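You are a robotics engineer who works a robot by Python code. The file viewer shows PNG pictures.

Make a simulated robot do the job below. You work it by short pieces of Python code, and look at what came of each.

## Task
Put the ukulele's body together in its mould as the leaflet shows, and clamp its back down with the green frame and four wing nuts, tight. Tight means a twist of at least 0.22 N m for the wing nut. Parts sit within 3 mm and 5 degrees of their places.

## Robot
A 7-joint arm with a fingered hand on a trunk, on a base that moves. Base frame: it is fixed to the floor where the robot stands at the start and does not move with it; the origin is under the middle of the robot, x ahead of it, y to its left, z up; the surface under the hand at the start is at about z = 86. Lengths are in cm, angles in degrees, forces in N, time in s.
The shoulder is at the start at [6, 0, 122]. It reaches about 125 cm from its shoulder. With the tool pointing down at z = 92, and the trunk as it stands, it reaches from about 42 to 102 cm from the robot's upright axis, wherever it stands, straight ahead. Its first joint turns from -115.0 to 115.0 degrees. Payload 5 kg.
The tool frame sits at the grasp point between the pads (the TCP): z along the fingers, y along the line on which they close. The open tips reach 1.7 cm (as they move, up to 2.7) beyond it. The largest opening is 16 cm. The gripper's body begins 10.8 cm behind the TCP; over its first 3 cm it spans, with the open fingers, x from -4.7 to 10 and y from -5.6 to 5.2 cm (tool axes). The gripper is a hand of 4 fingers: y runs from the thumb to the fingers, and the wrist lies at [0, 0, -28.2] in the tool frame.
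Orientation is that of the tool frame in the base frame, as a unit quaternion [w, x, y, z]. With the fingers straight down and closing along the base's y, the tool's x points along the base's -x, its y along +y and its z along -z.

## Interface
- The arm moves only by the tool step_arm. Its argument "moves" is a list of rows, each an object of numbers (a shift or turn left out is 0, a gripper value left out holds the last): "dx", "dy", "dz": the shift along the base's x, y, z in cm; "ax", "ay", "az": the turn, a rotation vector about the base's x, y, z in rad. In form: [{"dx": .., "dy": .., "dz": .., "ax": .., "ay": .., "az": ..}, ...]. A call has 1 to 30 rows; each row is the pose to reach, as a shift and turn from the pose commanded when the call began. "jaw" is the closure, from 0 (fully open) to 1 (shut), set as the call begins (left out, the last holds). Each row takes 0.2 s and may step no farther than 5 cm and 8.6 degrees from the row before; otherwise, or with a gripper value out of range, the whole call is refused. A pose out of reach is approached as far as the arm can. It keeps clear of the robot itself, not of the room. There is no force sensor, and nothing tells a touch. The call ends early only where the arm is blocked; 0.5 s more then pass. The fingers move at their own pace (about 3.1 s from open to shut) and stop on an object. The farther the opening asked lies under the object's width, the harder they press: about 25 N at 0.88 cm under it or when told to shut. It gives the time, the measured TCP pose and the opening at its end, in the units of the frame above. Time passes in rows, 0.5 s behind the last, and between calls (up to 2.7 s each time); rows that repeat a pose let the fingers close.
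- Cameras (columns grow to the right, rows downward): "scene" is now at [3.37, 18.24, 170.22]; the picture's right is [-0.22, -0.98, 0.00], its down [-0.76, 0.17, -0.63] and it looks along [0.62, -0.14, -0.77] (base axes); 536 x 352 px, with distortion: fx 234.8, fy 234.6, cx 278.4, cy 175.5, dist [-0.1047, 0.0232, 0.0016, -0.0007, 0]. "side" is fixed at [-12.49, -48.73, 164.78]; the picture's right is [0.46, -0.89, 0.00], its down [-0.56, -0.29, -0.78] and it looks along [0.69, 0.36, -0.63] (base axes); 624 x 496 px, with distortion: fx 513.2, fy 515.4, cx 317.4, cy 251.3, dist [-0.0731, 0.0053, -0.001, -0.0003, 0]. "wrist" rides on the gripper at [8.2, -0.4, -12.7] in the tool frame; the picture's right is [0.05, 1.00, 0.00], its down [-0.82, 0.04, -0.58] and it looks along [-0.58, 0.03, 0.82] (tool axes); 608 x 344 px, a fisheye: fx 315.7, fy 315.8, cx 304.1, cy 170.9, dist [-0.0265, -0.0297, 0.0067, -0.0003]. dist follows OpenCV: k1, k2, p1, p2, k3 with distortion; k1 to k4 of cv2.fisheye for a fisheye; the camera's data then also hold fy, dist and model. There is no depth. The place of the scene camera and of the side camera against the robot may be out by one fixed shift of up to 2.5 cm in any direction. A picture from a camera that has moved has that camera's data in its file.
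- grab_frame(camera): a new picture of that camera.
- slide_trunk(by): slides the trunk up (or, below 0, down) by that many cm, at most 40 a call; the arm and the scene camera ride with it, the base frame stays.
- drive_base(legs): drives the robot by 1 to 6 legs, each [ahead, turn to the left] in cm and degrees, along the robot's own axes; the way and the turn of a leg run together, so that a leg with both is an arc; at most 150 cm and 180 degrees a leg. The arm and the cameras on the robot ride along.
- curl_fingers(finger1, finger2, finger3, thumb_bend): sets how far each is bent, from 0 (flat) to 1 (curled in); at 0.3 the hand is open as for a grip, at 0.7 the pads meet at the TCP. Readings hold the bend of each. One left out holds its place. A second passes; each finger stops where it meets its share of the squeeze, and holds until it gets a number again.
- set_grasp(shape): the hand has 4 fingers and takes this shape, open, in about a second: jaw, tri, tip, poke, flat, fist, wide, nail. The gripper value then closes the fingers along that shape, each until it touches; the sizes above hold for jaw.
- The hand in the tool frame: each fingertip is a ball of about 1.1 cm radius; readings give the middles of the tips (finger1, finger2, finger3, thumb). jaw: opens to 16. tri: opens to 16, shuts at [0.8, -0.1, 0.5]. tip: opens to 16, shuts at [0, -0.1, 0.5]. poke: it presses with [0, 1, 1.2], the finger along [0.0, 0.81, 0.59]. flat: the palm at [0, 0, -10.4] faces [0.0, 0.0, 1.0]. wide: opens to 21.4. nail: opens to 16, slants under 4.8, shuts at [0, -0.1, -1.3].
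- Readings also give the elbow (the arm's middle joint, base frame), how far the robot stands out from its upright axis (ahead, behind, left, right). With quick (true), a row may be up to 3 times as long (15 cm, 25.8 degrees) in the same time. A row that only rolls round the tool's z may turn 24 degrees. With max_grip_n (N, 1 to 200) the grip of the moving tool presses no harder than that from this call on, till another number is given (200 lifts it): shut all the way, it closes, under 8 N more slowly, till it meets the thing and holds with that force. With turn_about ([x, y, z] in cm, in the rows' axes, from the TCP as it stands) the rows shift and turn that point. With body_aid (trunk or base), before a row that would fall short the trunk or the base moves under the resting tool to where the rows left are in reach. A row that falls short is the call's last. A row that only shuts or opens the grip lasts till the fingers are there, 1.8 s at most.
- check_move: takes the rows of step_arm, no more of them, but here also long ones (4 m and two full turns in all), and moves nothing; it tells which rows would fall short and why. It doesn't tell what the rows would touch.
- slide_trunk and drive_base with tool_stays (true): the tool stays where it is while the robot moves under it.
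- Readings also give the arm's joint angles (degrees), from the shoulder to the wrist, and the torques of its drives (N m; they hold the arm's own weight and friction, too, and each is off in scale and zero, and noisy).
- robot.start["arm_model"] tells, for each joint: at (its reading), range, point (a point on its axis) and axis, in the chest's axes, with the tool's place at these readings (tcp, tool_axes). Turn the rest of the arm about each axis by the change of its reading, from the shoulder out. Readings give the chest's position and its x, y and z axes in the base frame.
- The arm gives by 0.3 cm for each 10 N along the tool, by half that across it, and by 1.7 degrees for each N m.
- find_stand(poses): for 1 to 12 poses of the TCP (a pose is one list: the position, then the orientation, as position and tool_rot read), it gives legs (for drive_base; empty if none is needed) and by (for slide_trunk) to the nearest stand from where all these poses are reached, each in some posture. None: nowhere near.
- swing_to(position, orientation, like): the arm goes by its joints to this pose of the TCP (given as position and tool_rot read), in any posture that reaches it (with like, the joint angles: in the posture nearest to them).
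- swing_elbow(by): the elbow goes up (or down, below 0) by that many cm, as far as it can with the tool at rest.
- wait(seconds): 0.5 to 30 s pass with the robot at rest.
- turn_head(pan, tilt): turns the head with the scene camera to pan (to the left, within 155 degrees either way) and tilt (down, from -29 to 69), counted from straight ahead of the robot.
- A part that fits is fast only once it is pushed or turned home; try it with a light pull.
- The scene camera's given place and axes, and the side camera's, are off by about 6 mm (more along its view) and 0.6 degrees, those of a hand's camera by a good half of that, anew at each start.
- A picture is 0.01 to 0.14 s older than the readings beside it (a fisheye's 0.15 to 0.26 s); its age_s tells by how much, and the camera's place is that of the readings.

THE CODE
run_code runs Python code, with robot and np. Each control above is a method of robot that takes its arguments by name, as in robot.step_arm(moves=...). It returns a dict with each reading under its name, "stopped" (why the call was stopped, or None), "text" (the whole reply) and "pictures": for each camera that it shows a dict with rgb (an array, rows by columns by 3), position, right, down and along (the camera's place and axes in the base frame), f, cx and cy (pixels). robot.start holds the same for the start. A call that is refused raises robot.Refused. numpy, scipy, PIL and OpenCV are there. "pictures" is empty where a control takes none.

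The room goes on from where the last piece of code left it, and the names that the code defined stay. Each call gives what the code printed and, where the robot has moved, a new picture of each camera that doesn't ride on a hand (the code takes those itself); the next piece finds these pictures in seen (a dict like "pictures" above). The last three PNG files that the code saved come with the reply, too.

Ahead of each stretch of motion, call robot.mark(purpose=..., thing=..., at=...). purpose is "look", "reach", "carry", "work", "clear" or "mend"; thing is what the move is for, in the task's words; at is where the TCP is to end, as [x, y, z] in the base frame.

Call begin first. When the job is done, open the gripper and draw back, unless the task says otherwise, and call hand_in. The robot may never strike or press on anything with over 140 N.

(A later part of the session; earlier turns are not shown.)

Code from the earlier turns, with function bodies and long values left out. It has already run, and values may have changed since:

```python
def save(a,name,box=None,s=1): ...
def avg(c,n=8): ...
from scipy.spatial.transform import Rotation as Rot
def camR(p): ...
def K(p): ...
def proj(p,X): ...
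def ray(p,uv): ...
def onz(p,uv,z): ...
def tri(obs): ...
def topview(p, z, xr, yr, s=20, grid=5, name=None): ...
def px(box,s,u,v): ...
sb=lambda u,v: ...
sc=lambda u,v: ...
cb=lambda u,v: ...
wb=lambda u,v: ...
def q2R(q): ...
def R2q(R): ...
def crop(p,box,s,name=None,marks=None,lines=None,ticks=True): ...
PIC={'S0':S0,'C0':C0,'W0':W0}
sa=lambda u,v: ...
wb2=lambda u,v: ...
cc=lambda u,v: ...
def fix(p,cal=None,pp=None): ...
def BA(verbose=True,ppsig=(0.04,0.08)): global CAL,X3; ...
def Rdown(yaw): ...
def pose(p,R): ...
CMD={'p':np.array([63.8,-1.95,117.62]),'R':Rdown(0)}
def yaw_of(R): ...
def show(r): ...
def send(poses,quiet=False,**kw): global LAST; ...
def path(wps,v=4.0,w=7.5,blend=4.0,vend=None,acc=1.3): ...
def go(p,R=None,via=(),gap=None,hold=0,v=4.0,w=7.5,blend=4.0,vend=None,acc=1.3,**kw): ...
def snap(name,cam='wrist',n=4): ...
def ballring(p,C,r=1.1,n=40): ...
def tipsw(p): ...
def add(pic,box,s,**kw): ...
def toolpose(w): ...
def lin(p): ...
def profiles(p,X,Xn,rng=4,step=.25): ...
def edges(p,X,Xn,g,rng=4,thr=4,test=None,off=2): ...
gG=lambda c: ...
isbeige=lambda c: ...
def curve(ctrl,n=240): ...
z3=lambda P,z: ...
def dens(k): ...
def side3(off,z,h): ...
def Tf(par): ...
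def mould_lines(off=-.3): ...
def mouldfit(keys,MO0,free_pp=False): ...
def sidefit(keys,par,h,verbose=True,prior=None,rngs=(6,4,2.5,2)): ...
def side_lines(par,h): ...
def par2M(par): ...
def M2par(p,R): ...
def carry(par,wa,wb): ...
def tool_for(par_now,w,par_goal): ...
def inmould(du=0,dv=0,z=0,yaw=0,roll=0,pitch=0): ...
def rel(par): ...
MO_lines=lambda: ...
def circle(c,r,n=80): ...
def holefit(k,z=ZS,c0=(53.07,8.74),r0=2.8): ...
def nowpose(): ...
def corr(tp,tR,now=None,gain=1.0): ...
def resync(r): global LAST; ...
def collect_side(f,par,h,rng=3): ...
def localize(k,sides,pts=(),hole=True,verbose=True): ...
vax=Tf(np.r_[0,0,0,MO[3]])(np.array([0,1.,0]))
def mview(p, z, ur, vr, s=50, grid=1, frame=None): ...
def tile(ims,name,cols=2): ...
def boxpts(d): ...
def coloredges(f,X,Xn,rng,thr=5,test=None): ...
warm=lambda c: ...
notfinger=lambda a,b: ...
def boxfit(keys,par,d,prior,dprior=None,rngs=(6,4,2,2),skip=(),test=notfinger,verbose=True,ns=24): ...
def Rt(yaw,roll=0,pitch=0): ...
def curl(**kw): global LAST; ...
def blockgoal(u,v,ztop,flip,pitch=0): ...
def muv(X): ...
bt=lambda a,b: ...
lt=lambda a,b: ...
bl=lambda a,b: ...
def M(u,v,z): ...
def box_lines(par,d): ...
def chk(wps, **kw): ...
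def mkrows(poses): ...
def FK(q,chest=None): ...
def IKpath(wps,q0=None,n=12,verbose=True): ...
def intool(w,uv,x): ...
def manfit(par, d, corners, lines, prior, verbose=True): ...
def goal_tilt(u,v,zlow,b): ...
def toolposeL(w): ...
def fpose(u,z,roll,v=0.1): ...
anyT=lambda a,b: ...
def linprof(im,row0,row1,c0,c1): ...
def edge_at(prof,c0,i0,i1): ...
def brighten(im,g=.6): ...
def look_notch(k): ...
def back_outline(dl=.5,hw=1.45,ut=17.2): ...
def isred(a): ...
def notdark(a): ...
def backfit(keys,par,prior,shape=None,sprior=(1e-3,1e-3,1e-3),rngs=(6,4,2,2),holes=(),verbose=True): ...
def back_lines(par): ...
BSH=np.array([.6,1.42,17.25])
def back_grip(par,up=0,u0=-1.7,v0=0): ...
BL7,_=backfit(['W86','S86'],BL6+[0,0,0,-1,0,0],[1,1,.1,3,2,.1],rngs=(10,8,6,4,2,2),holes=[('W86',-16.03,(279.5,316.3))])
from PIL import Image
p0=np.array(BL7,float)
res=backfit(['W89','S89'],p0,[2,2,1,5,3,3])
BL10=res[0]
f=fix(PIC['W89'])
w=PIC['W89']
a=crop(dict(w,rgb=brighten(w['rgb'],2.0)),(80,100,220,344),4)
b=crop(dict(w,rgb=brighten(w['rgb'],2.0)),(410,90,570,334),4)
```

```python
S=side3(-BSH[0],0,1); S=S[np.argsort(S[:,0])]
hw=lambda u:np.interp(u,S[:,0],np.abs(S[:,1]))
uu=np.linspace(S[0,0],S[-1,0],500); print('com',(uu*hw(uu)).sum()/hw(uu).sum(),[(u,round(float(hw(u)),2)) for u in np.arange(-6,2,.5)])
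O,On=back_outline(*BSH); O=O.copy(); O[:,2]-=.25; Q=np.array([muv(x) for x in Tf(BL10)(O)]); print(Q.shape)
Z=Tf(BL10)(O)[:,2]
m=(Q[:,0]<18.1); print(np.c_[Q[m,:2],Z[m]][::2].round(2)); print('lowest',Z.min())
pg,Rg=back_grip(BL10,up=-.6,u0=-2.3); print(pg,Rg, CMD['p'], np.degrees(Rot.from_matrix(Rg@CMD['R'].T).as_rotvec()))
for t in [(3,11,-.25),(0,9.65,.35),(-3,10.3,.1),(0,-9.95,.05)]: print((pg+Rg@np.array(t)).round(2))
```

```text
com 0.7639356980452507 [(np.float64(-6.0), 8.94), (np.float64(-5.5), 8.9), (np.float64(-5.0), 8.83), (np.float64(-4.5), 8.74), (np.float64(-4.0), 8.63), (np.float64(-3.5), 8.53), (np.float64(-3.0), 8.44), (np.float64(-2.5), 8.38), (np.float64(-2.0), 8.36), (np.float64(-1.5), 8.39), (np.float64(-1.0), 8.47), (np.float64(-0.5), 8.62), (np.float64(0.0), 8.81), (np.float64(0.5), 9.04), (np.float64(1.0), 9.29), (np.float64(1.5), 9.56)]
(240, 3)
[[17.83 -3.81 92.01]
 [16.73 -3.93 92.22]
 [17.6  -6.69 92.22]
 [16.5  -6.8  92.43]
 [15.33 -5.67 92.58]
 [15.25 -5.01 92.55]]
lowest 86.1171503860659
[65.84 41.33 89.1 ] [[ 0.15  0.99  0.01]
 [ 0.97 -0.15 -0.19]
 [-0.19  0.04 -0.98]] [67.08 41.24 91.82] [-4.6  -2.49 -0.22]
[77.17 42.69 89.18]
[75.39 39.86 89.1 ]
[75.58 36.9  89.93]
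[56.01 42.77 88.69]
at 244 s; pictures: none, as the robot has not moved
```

```python
pg,Rg=back_grip(BL10,up=-.85,u0=-2.3)
robot.mark(purpose='mend',thing='back',at=[float(x) for x in pg])
LAST=robot.set_grasp(shape='jaw'); print(LAST['fingertips'])
LAST=robot.curl_fingers(finger1=.06,finger2=.16,finger3=.12,thumb_bend=.15); print(LAST['fingertips'],LAST['bend'])
snap('W90','wrist')
crop(fix(PIC['W90']),(0,0,608,344),2,'a.png',lines=back_lines(BL10))
```

```text
[[3.07, 9.0, 0.62], [-0.08, 9.07, 0.69], [-3.07, 9.0, 0.75], [0.06, -9.17, 0.52]]
[[2.98, 11.84, -0.9], [-0.01, 10.74, -0.2], [-3.05, 11.35, -0.61], [-0.06, -10.57, -0.36]] [0.07, 0.16, 0.11, 0.14]
at 246 s; pictures: scene, side, a.png
```

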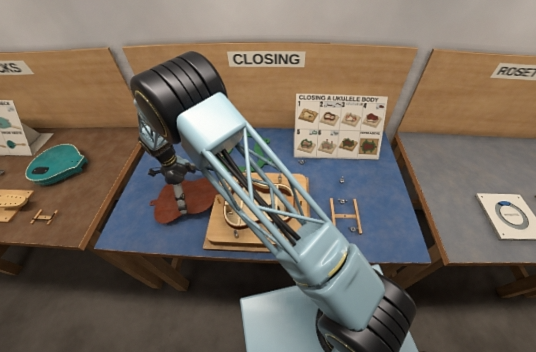

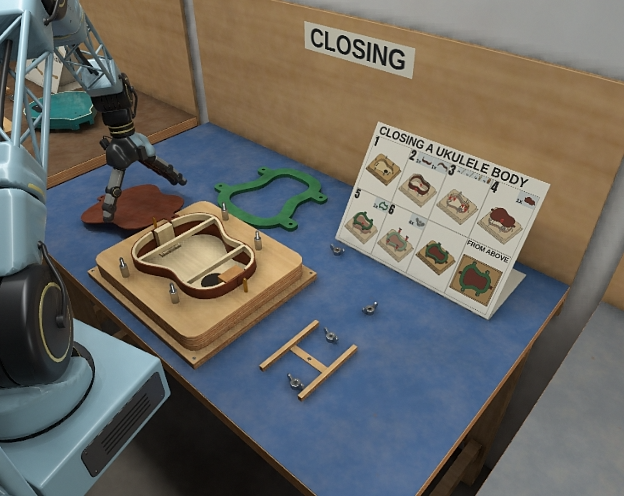

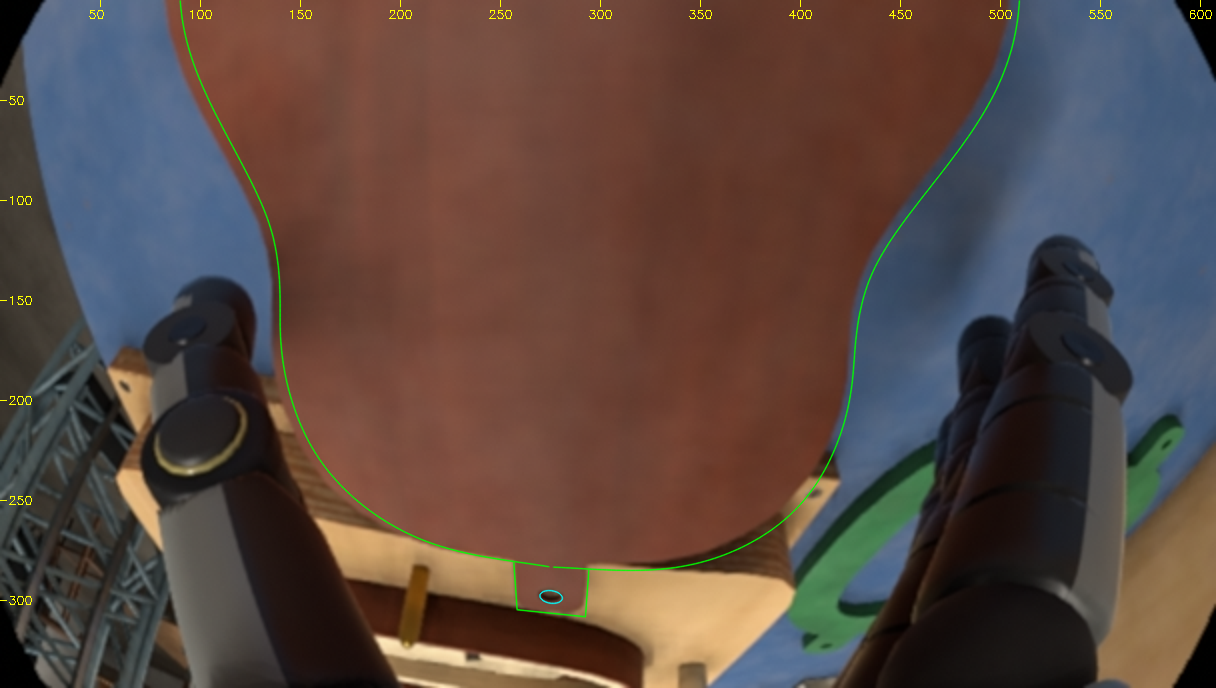

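```python
snap('S90','side')
p0=BL10.copy(); p0[4]=1.0
BL11,_=backfit(['W90','S90'],p0,[2,2,1,5,3,3])
print(BL11)
Q=np.array([muv(x) for x in Tf(BL11)(O)]); Z=Tf(BL11)(O)[:,2]; m=(Q[:,0]<18.1); print(np.c_[Q[m,:2],Z[m]].round(2)); print('lowest',Z.min())
crop(fix(PIC['W90']),(0,0,608,344),3,'a.png',lines=back_lines(BL11))
crop(fix(PIC['S90']),(70,160,220,260),10,'b.png',lines=back_lines(BL11))
pg,Rg=back_grip(BL11,up=-.85,u0=-2.3); print(pg,np.degrees(Rot.from_matrix(Rg@CMD['R'].T).as_rotvec()))
```

```text
[32.18 -3.71 -2.18  5.95  1.64 11.04] [ 0.6   1.42 17.25] [('W90', 100, 0.55), ('S90', 138, 0.28)]
[66.21 43.71 89.59 81.    1.64 11.04]
[[17.84 -3.77 92.16]
 [17.29 -3.82 92.27]
 [16.73 -3.88 92.38]
 [16.18 -3.94 92.49]
 [17.57 -6.65 92.19]
 [17.01 -6.71 92.3 ]
 [16.46 -6.76 92.41]
 [15.35 -5.96 92.64]
 [15.31 -5.62 92.65]
 [15.28 -5.29 92.66]
 [15.25 -4.96 92.66]]
lowest 86.027287175793
[65.78 41.26 88.85] [-4.34  1.24 -1.  ]
at 246 s; pictures: a.png, b.png
```

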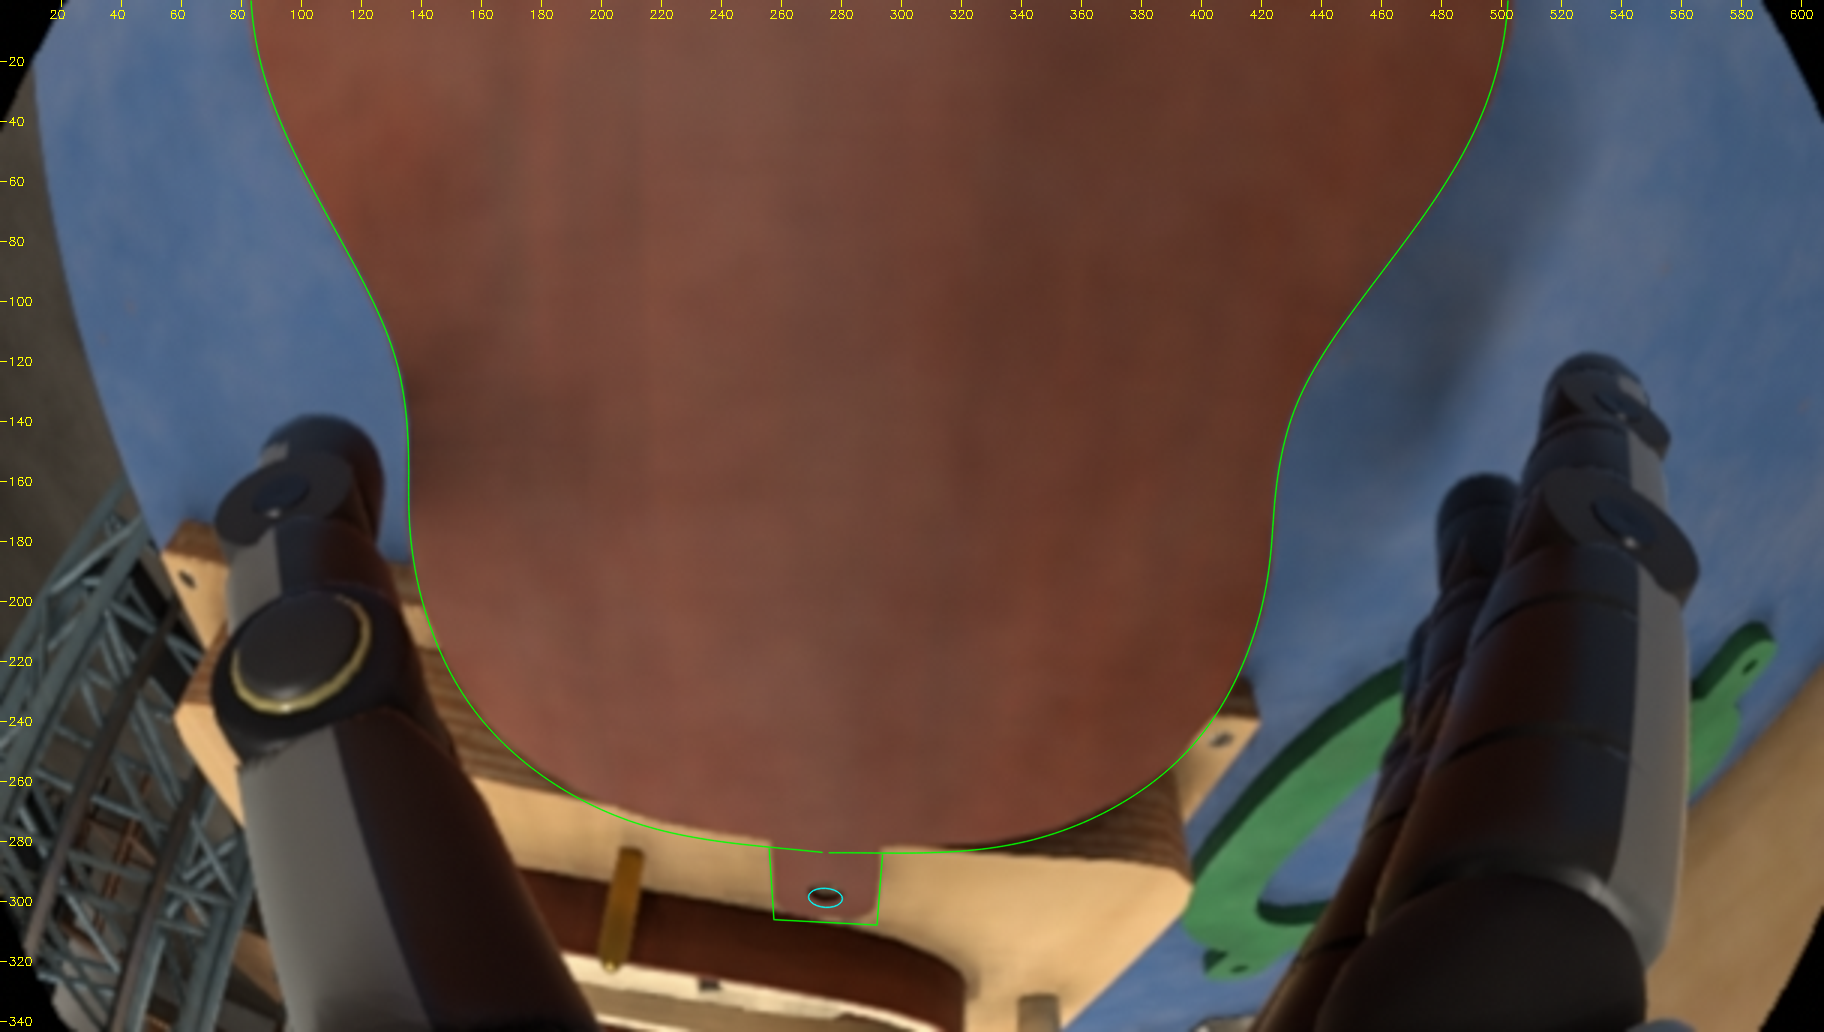

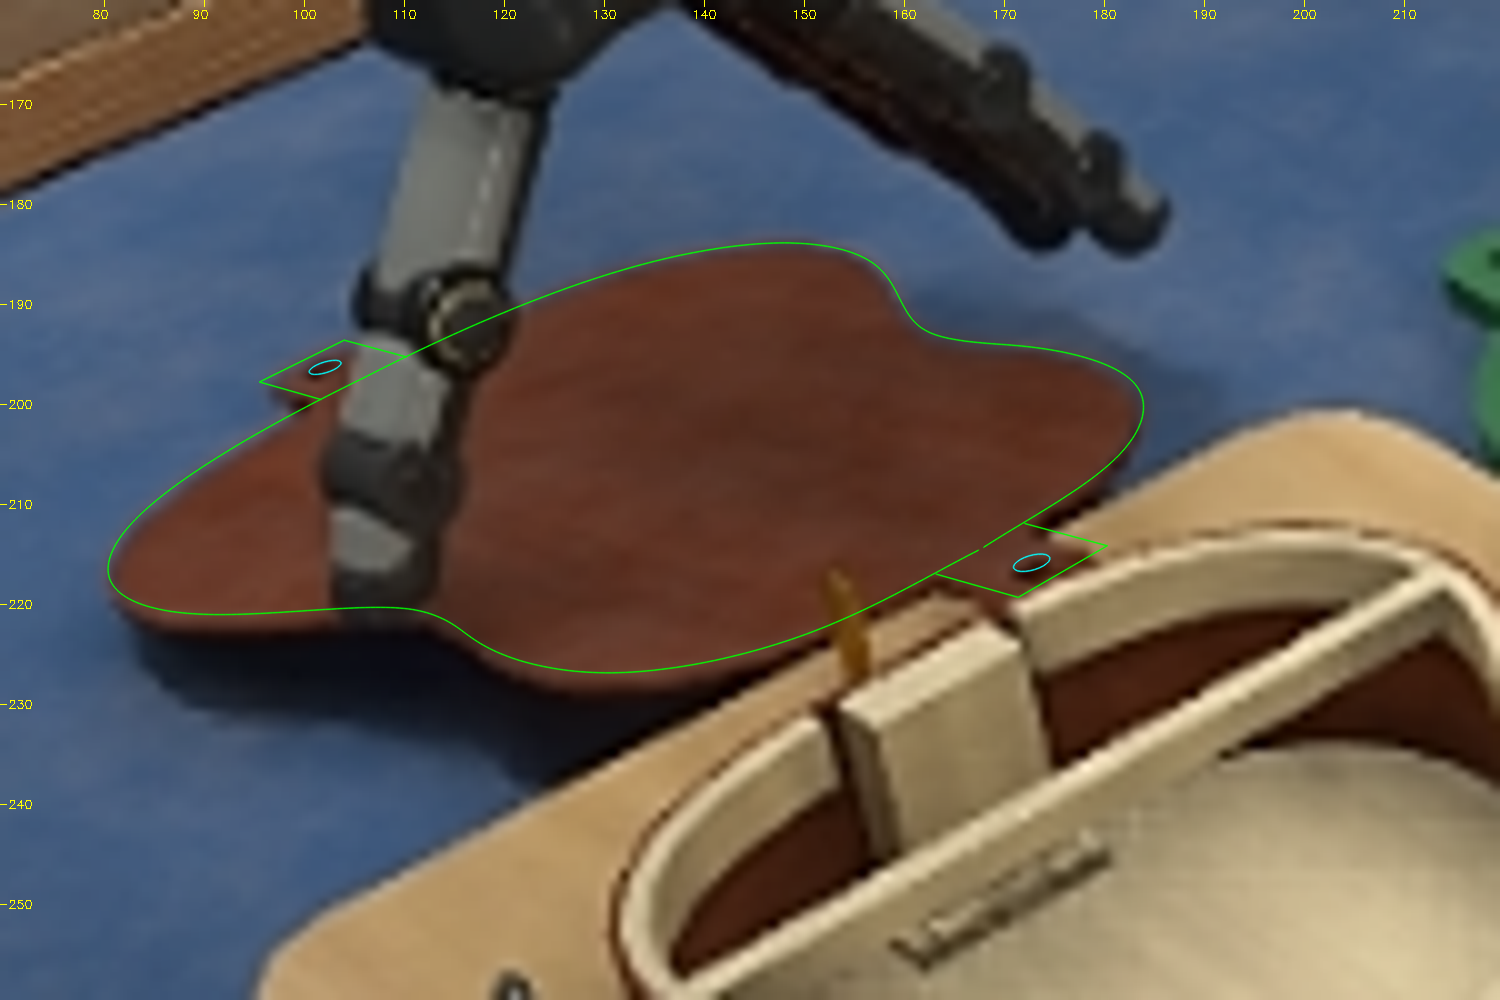

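```python
P=BL11.copy(); P[4]=0.6
pg,Rg=back_grip(P,up=-.9,u0=-2.3)
r=go(pg,Rg,via=[(pg-Rg[:,2]*1.8,Rg)],v=2.0,blend=.8,vend=.4,hold=1,max_grip_n=10)
snap('W91','wrist'); snap('S91','side')
BL12,_=backfit(['W91','S91'],BL11,[1,1,1,3,3,3])
def in_tool(par,w):
    tp,tR=toolpose(w); p,R=par2M(par); Rr=tR.T@R
    return tR.T@(p-tp),Rr
def edge_tool(par,w):
    o,Rr=in_tool(par,w)
    return {n:(o+Rr@np.array([u,s*hw(u),-.125])).round(2) for n,u,s in [('a',-2.3,1),('b',-2.3,-1),('a1',.7,1),('b1',.7,-1),('a3',-5.3,1),('b3',-5.3,-1)]}
print(edge_tool(BL12,PIC['W91']))
crop(fix(PIC['W91']),(0,0,608,344),3,'a.png',lines=back_lines(BL12))
crop(fix(PIC['S91']),(70,160,220,260),10,'b.png',lines=back_lines(BL12))
```

```text
t 247.5 pos [65.74 41.26 88.76] err [-0.06  0.01 -0.05] roterr [0.01 0.08 0.01] gap 21.28 stopped None
   q [-40.0, 54.0, -4.3, 84.5, -4.8, 50.2, 49.9] tau [0.43, -56.79, -1.52, -12.28, -0.28, 0.09, 0.03]
   tips [[2.99, 12.0, -1.1], [-0.01, 10.74, -0.2], [-3.05, 11.35, -0.61], [-0.06, -10.57, -0.36]] bend [0.06, 0.16, 0.11, 0.14]
[32.16 -3.49 -2.08  6.19  0.99 10.5 ] [ 0.6   1.42 17.25] [('W91', 95, 0.59), ('S91', 106, 0.51)]
{'a': array([-0.05, -8.35, -1.2 ]), 'b': array([ 0.01,  8.38, -1.1 ]), 'a1': array([ 2.94, -9.14, -1.23]), 'b1': array([ 3.01,  9.14, -1.13]), 'a3': array([-3.06, -8.85, -1.17]), 'b3': array([-2.99,  8.9 , -1.07])}
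at 248 s; pictures: scene, side, a.png, b.png
```

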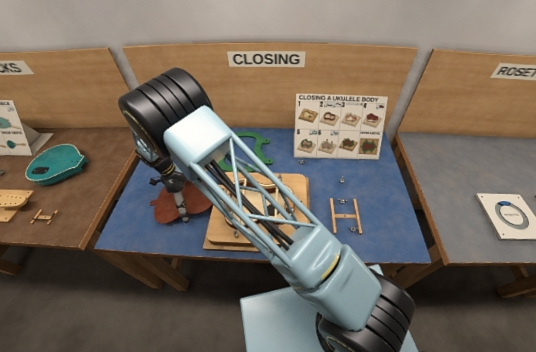

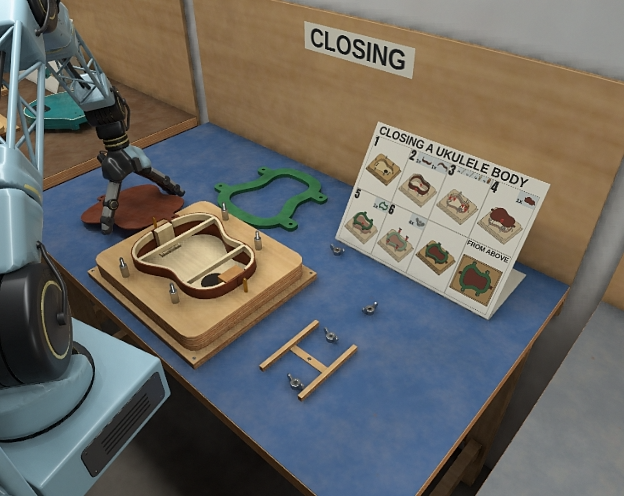

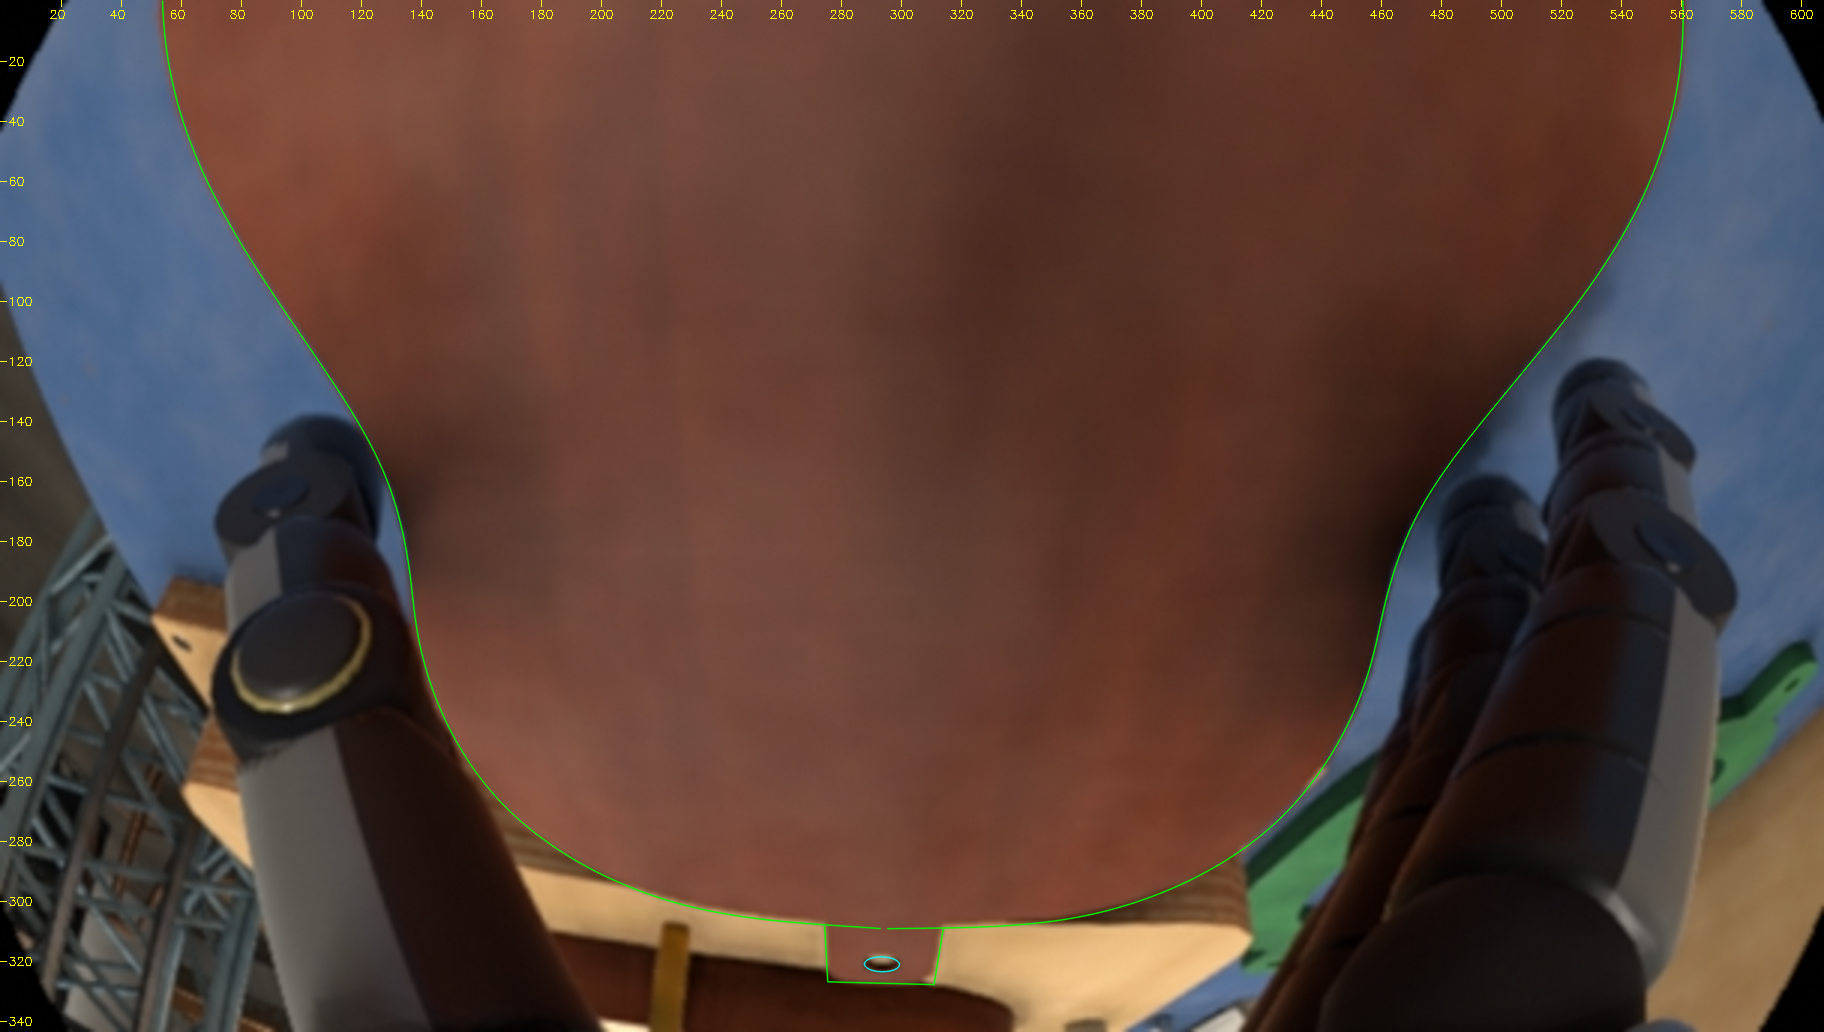

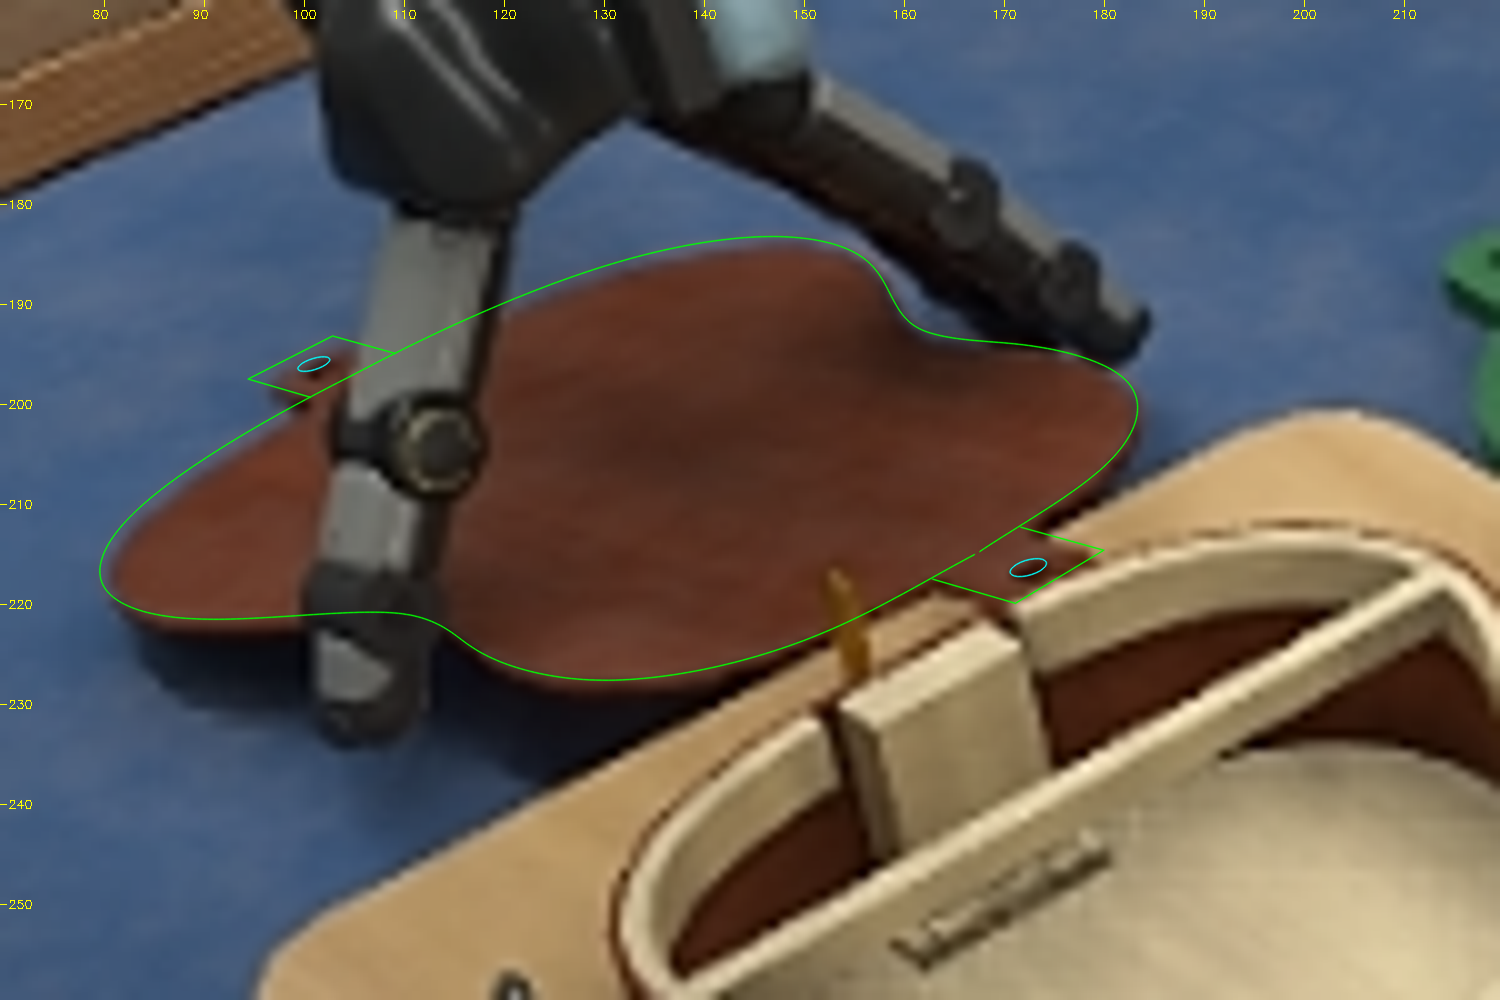

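```python
LAST=robot.curl_fingers(finger1=.14,finger2=.24,finger3=.2); print(LAST['fingertips'],LAST['bend'])
LAST=robot.curl_fingers(finger1=.24,finger2=.34,finger3=.29,thumb_bend=.31); print(LAST['fingertips'],LAST['bend'])
r=send([(CMD['p'],CMD['R'])]*1)
snap('W92','wrist'); snap('S92','side')
BL13,_=backfit(['W92'],BL12,[1,1,1,3,3,3])
print(edge_tool(BL13,PIC['W92']))
crop(fix(PIC['W92']),(0,0,608,344),3,'a.png',lines=back_lines(BL13))
crop(fix(PIC['S92']),(70,160,220,260),8,'b.png',lines=back_lines(BL13))
```

```text
[[3.04, 11.0, -0.41], [-0.05, 9.93, 0.34], [-3.01, 10.41, 0.02], [-0.06, -10.57, -0.36]] [0.14, 0.23, 0.2, 0.14]
[[3.0, 10.89, -0.17], [0.04, 9.38, 0.41], [-3.0, 10.04, 0.18], [-0.06, -9.93, 0.01]] [0.13, 0.28, 0.23, 0.21]
t 250.1 pos [65.82 41.42 88.85] err [0.02 0.17 0.04] roterr [-0.07  0.01  0.01] gap 19.8 stopped None
   q [-40.0, 53.9, -4.3, 84.6, -4.8, 50.2, 49.9] tau [0.23, -53.57, -0.74, -12.19, -0.08, 0.21, -0.07]
   tips [[3.01, 11.07, -0.33], [0.04, 9.38, 0.41], [-3.0, 10.04, 0.18], [-0.06, -9.93, 0.01]] bend [0.12, 0.27, 0.23, 0.21]
[32.25 -3.39 -2.12  5.43  1.35 10.43] [ 0.6   1.42 17.25] [('W92', 71, 0.33)]
{'a': array([ 0.17, -8.46, -1.19]), 'b': array([-0.  ,  8.27, -0.94]), 'a1': array([ 3.18, -9.2 , -1.24]), 'b1': array([ 2.99,  9.07, -0.96]), 'a3': array([-2.82, -9.  , -1.16]), 'b3': array([-3.01,  8.74, -0.89])}
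at 250 s; pictures: scene, side, a.png, b.png
```

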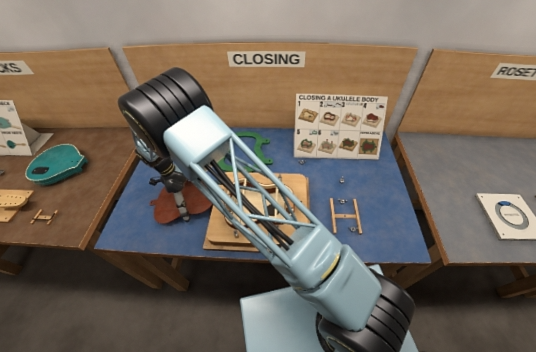

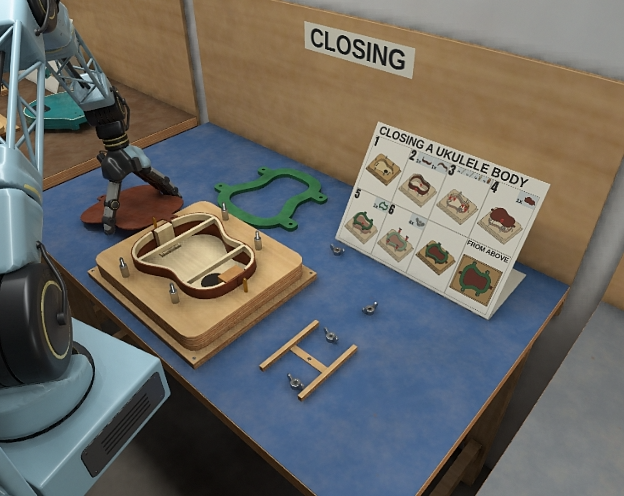

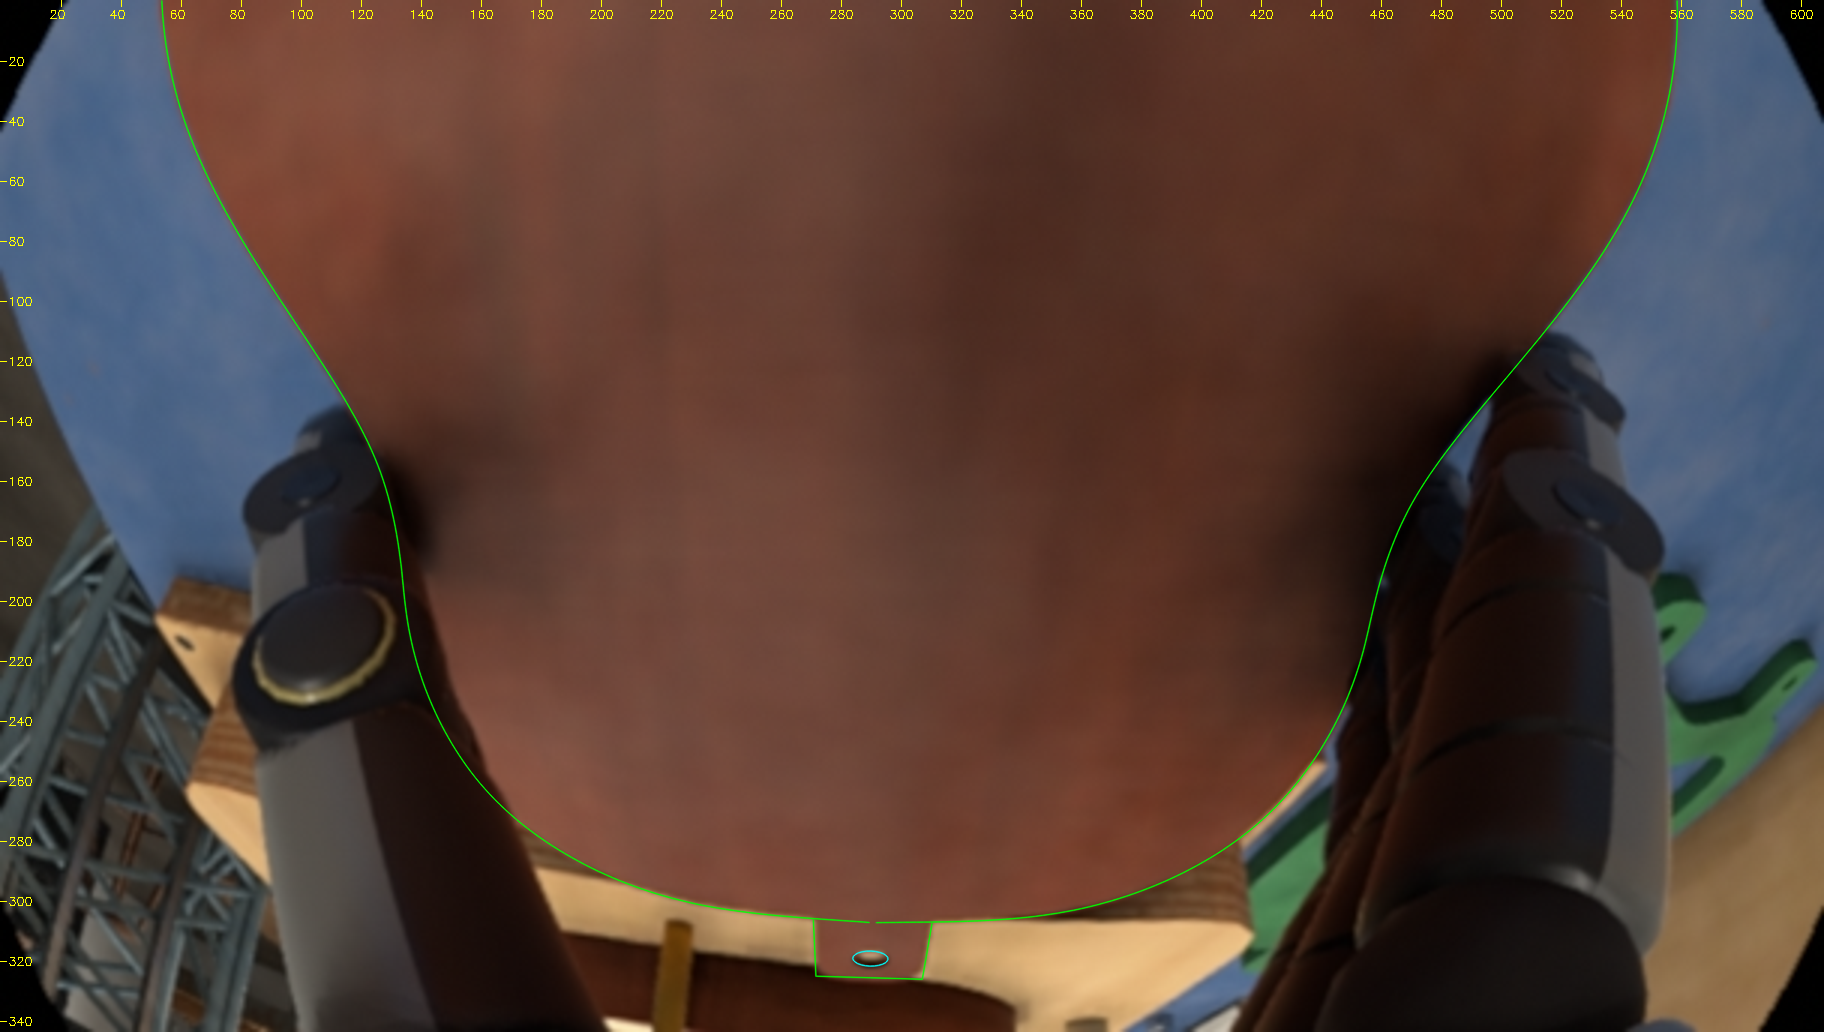

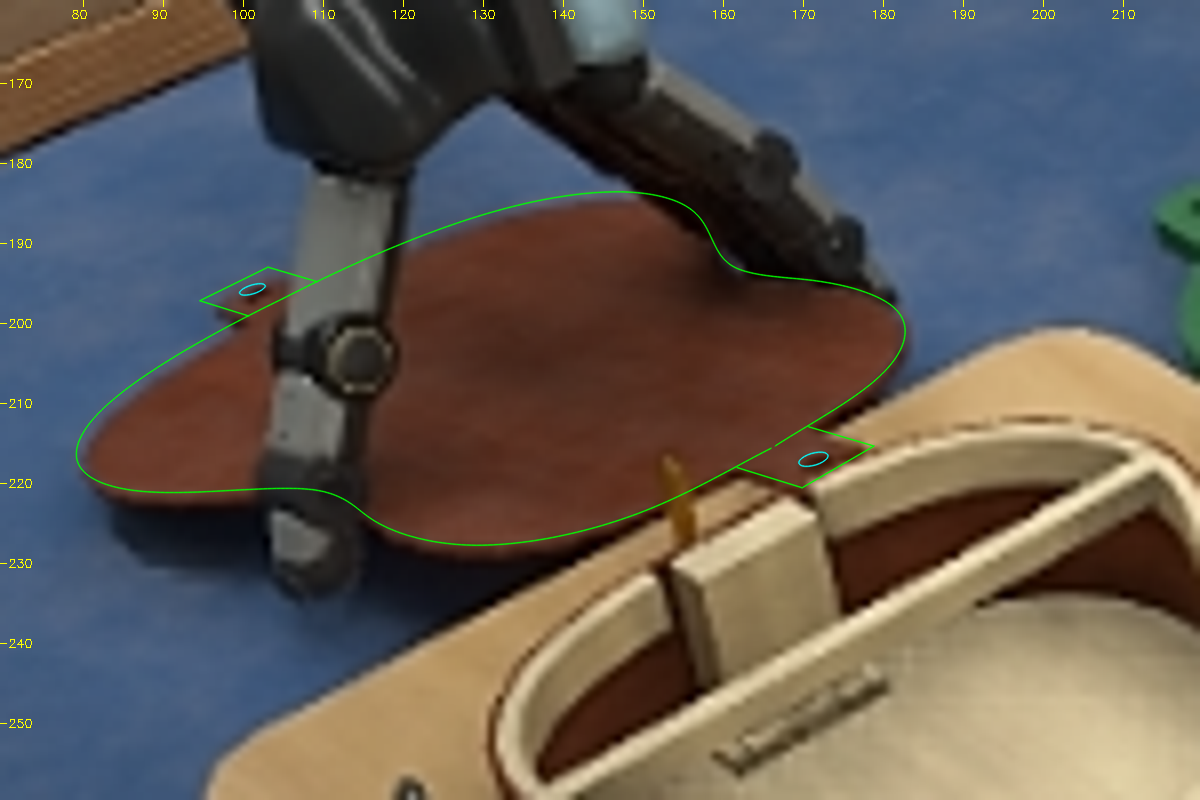

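```python
robot.mark(purpose='carry',thing='back',at=[float(x) for x in M(-2.3,0,93.4)])
r=go(CMD['p']+[0,0,2.0],None,v=.8,acc=.4,hold=2)
snap('W93','wrist'); snap('S93','side')
BL14,_=backfit(['W93'],carry(BL13,PIC['W92'],PIC['W93']),[1,1,1,3,3,3])
print(edge_tool(BL14,PIC['W93']))
crop(fix(PIC['W93']),(0,0,608,344),2,'a.png',lines=back_lines(BL14))
crop(fix(PIC['S93']),(70,150,220,250),8,'b.png',lines=back_lines(BL14))
```

```text
t 251.6 pos [65.92 41.36 90.79] err [ 0.12  0.11 -0.02] roterr [0.01 0.08 0.01] gap 19.76 stopped None
   q [-39.9, 52.4, -4.3, 84.7, -4.8, 51.5, 49.6] tau [0.64, -55.25, -0.96, -13.56, -0.19, 0.18, -0.03]
   tips [[3.01, 11.07, -0.33], [0.04, 9.38, 0.41], [-3.0, 10.04, 0.18], [-0.02, -9.88, 0.11]] bend [0.12, 0.28, 0.23, 0.21]
[31.98 -3.22 -0.06  4.76  1.03 11.53] [ 0.6   1.42 17.25] [('W93', 25, 0.31)]
{'a': array([ 0.02, -8.64, -1.4 ]), 'b': array([-0.3 ,  8.09, -1.2 ]), 'a1': array([ 3.04, -9.35, -1.39]), 'b1': array([ 2.69,  8.92, -1.17]), 'a3': array([-2.97, -9.2 , -1.43]), 'b3': array([-3.3 ,  8.54, -1.22])}
at 252 s; pictures: scene, side, a.png, b.png
```

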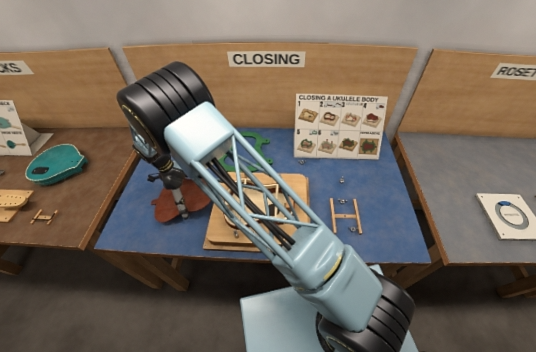

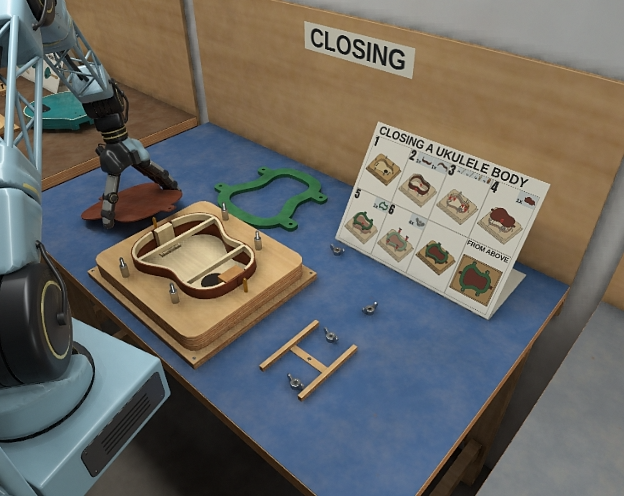

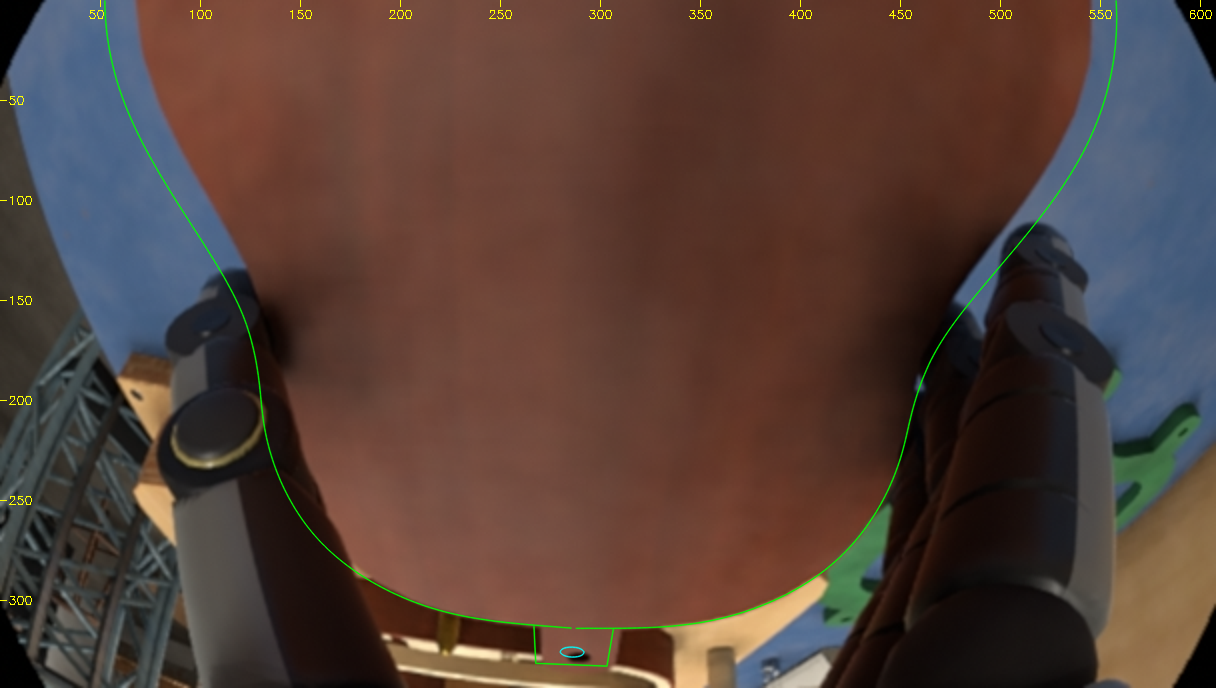

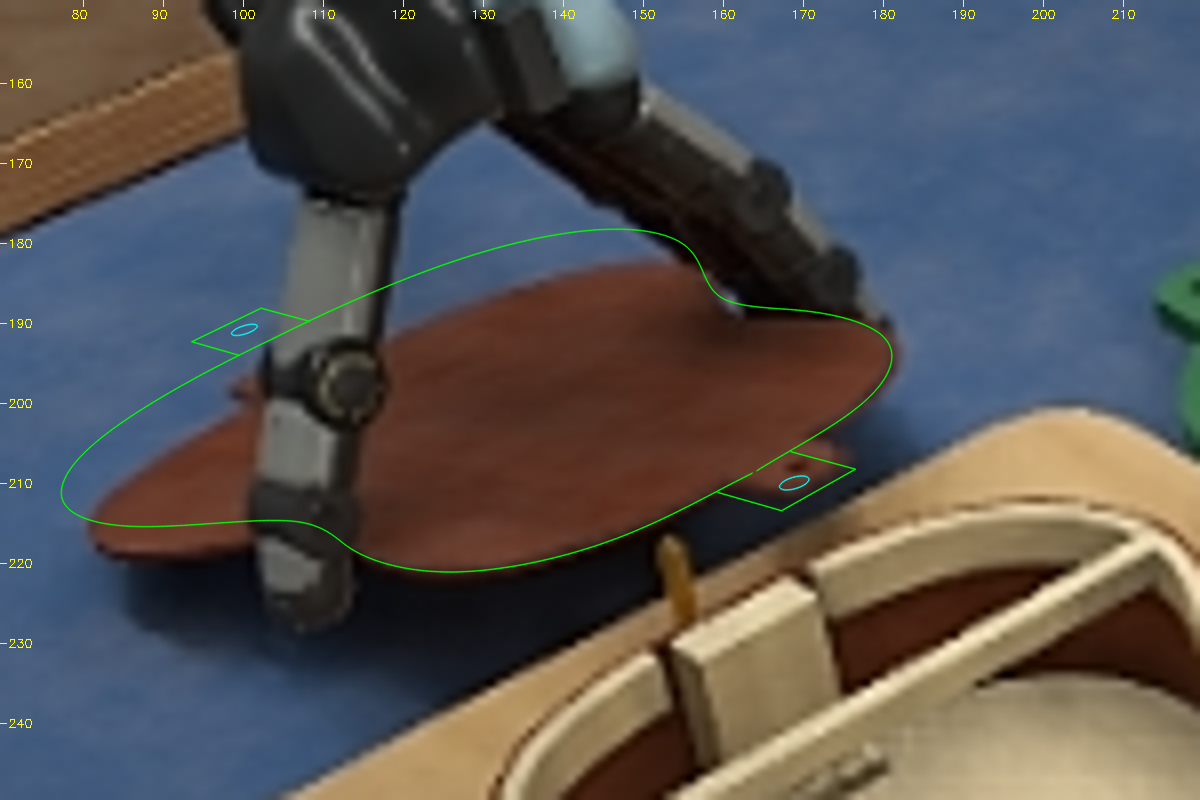

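```python
p0=carry(BL13,PIC['W92'],PIC['W93']); p0[5]+=6; p0[2]-=.3
BL14,_=backfit(['W93','S93'],p0,[1,1,1,3,3,5],rngs=(12,8,5,3,2,2))
BL14,_=backfit(['W93'],BL14,[1,1,1,3,3,5],rngs=(3,2,2))
print(edge_tool(BL14,PIC['W93']), 'lowest',Tf(BL14)(O)[:,2].min())
w=PIC['W93']
crop(dict(fix(w),rgb=brighten(w['rgb'],.6)),(0,0,608,344),3,'a.png',lines=back_lines(BL14)+[(ballring(fix(w),c,1.03),(255,255,0)) for c in toolpose(w)[0]+w['tips']@toolpose(w)[1].T])
crop(fix(PIC['S93']),(70,150,220,250),8,'b.png',lines=back_lines(BL14))
```

```text
[31.89 -3.48 -0.83  5.06  1.48 15.05] [ 0.6   1.42 17.25] [('W93', 64, 0.48), ('S93', 88, 0.36)]
[32.1  -3.43 -0.79  4.98  1.43 15.03] [ 0.6   1.42 17.25] [('W93', 66, 0.23)]
{'a': array([ 0.24, -8.4 , -0.9 ]), 'b': array([-0.05,  8.33, -0.6 ]), 'a1': array([ 3.24, -9.12, -0.71]), 'b1': array([ 2.93,  9.15, -0.38]), 'a3': array([-2.75, -8.95, -1.11]), 'b3': array([-3.05,  8.79, -0.79])} lowest 86.25286960862213
at 252 s; pictures: a.png, b.png
```

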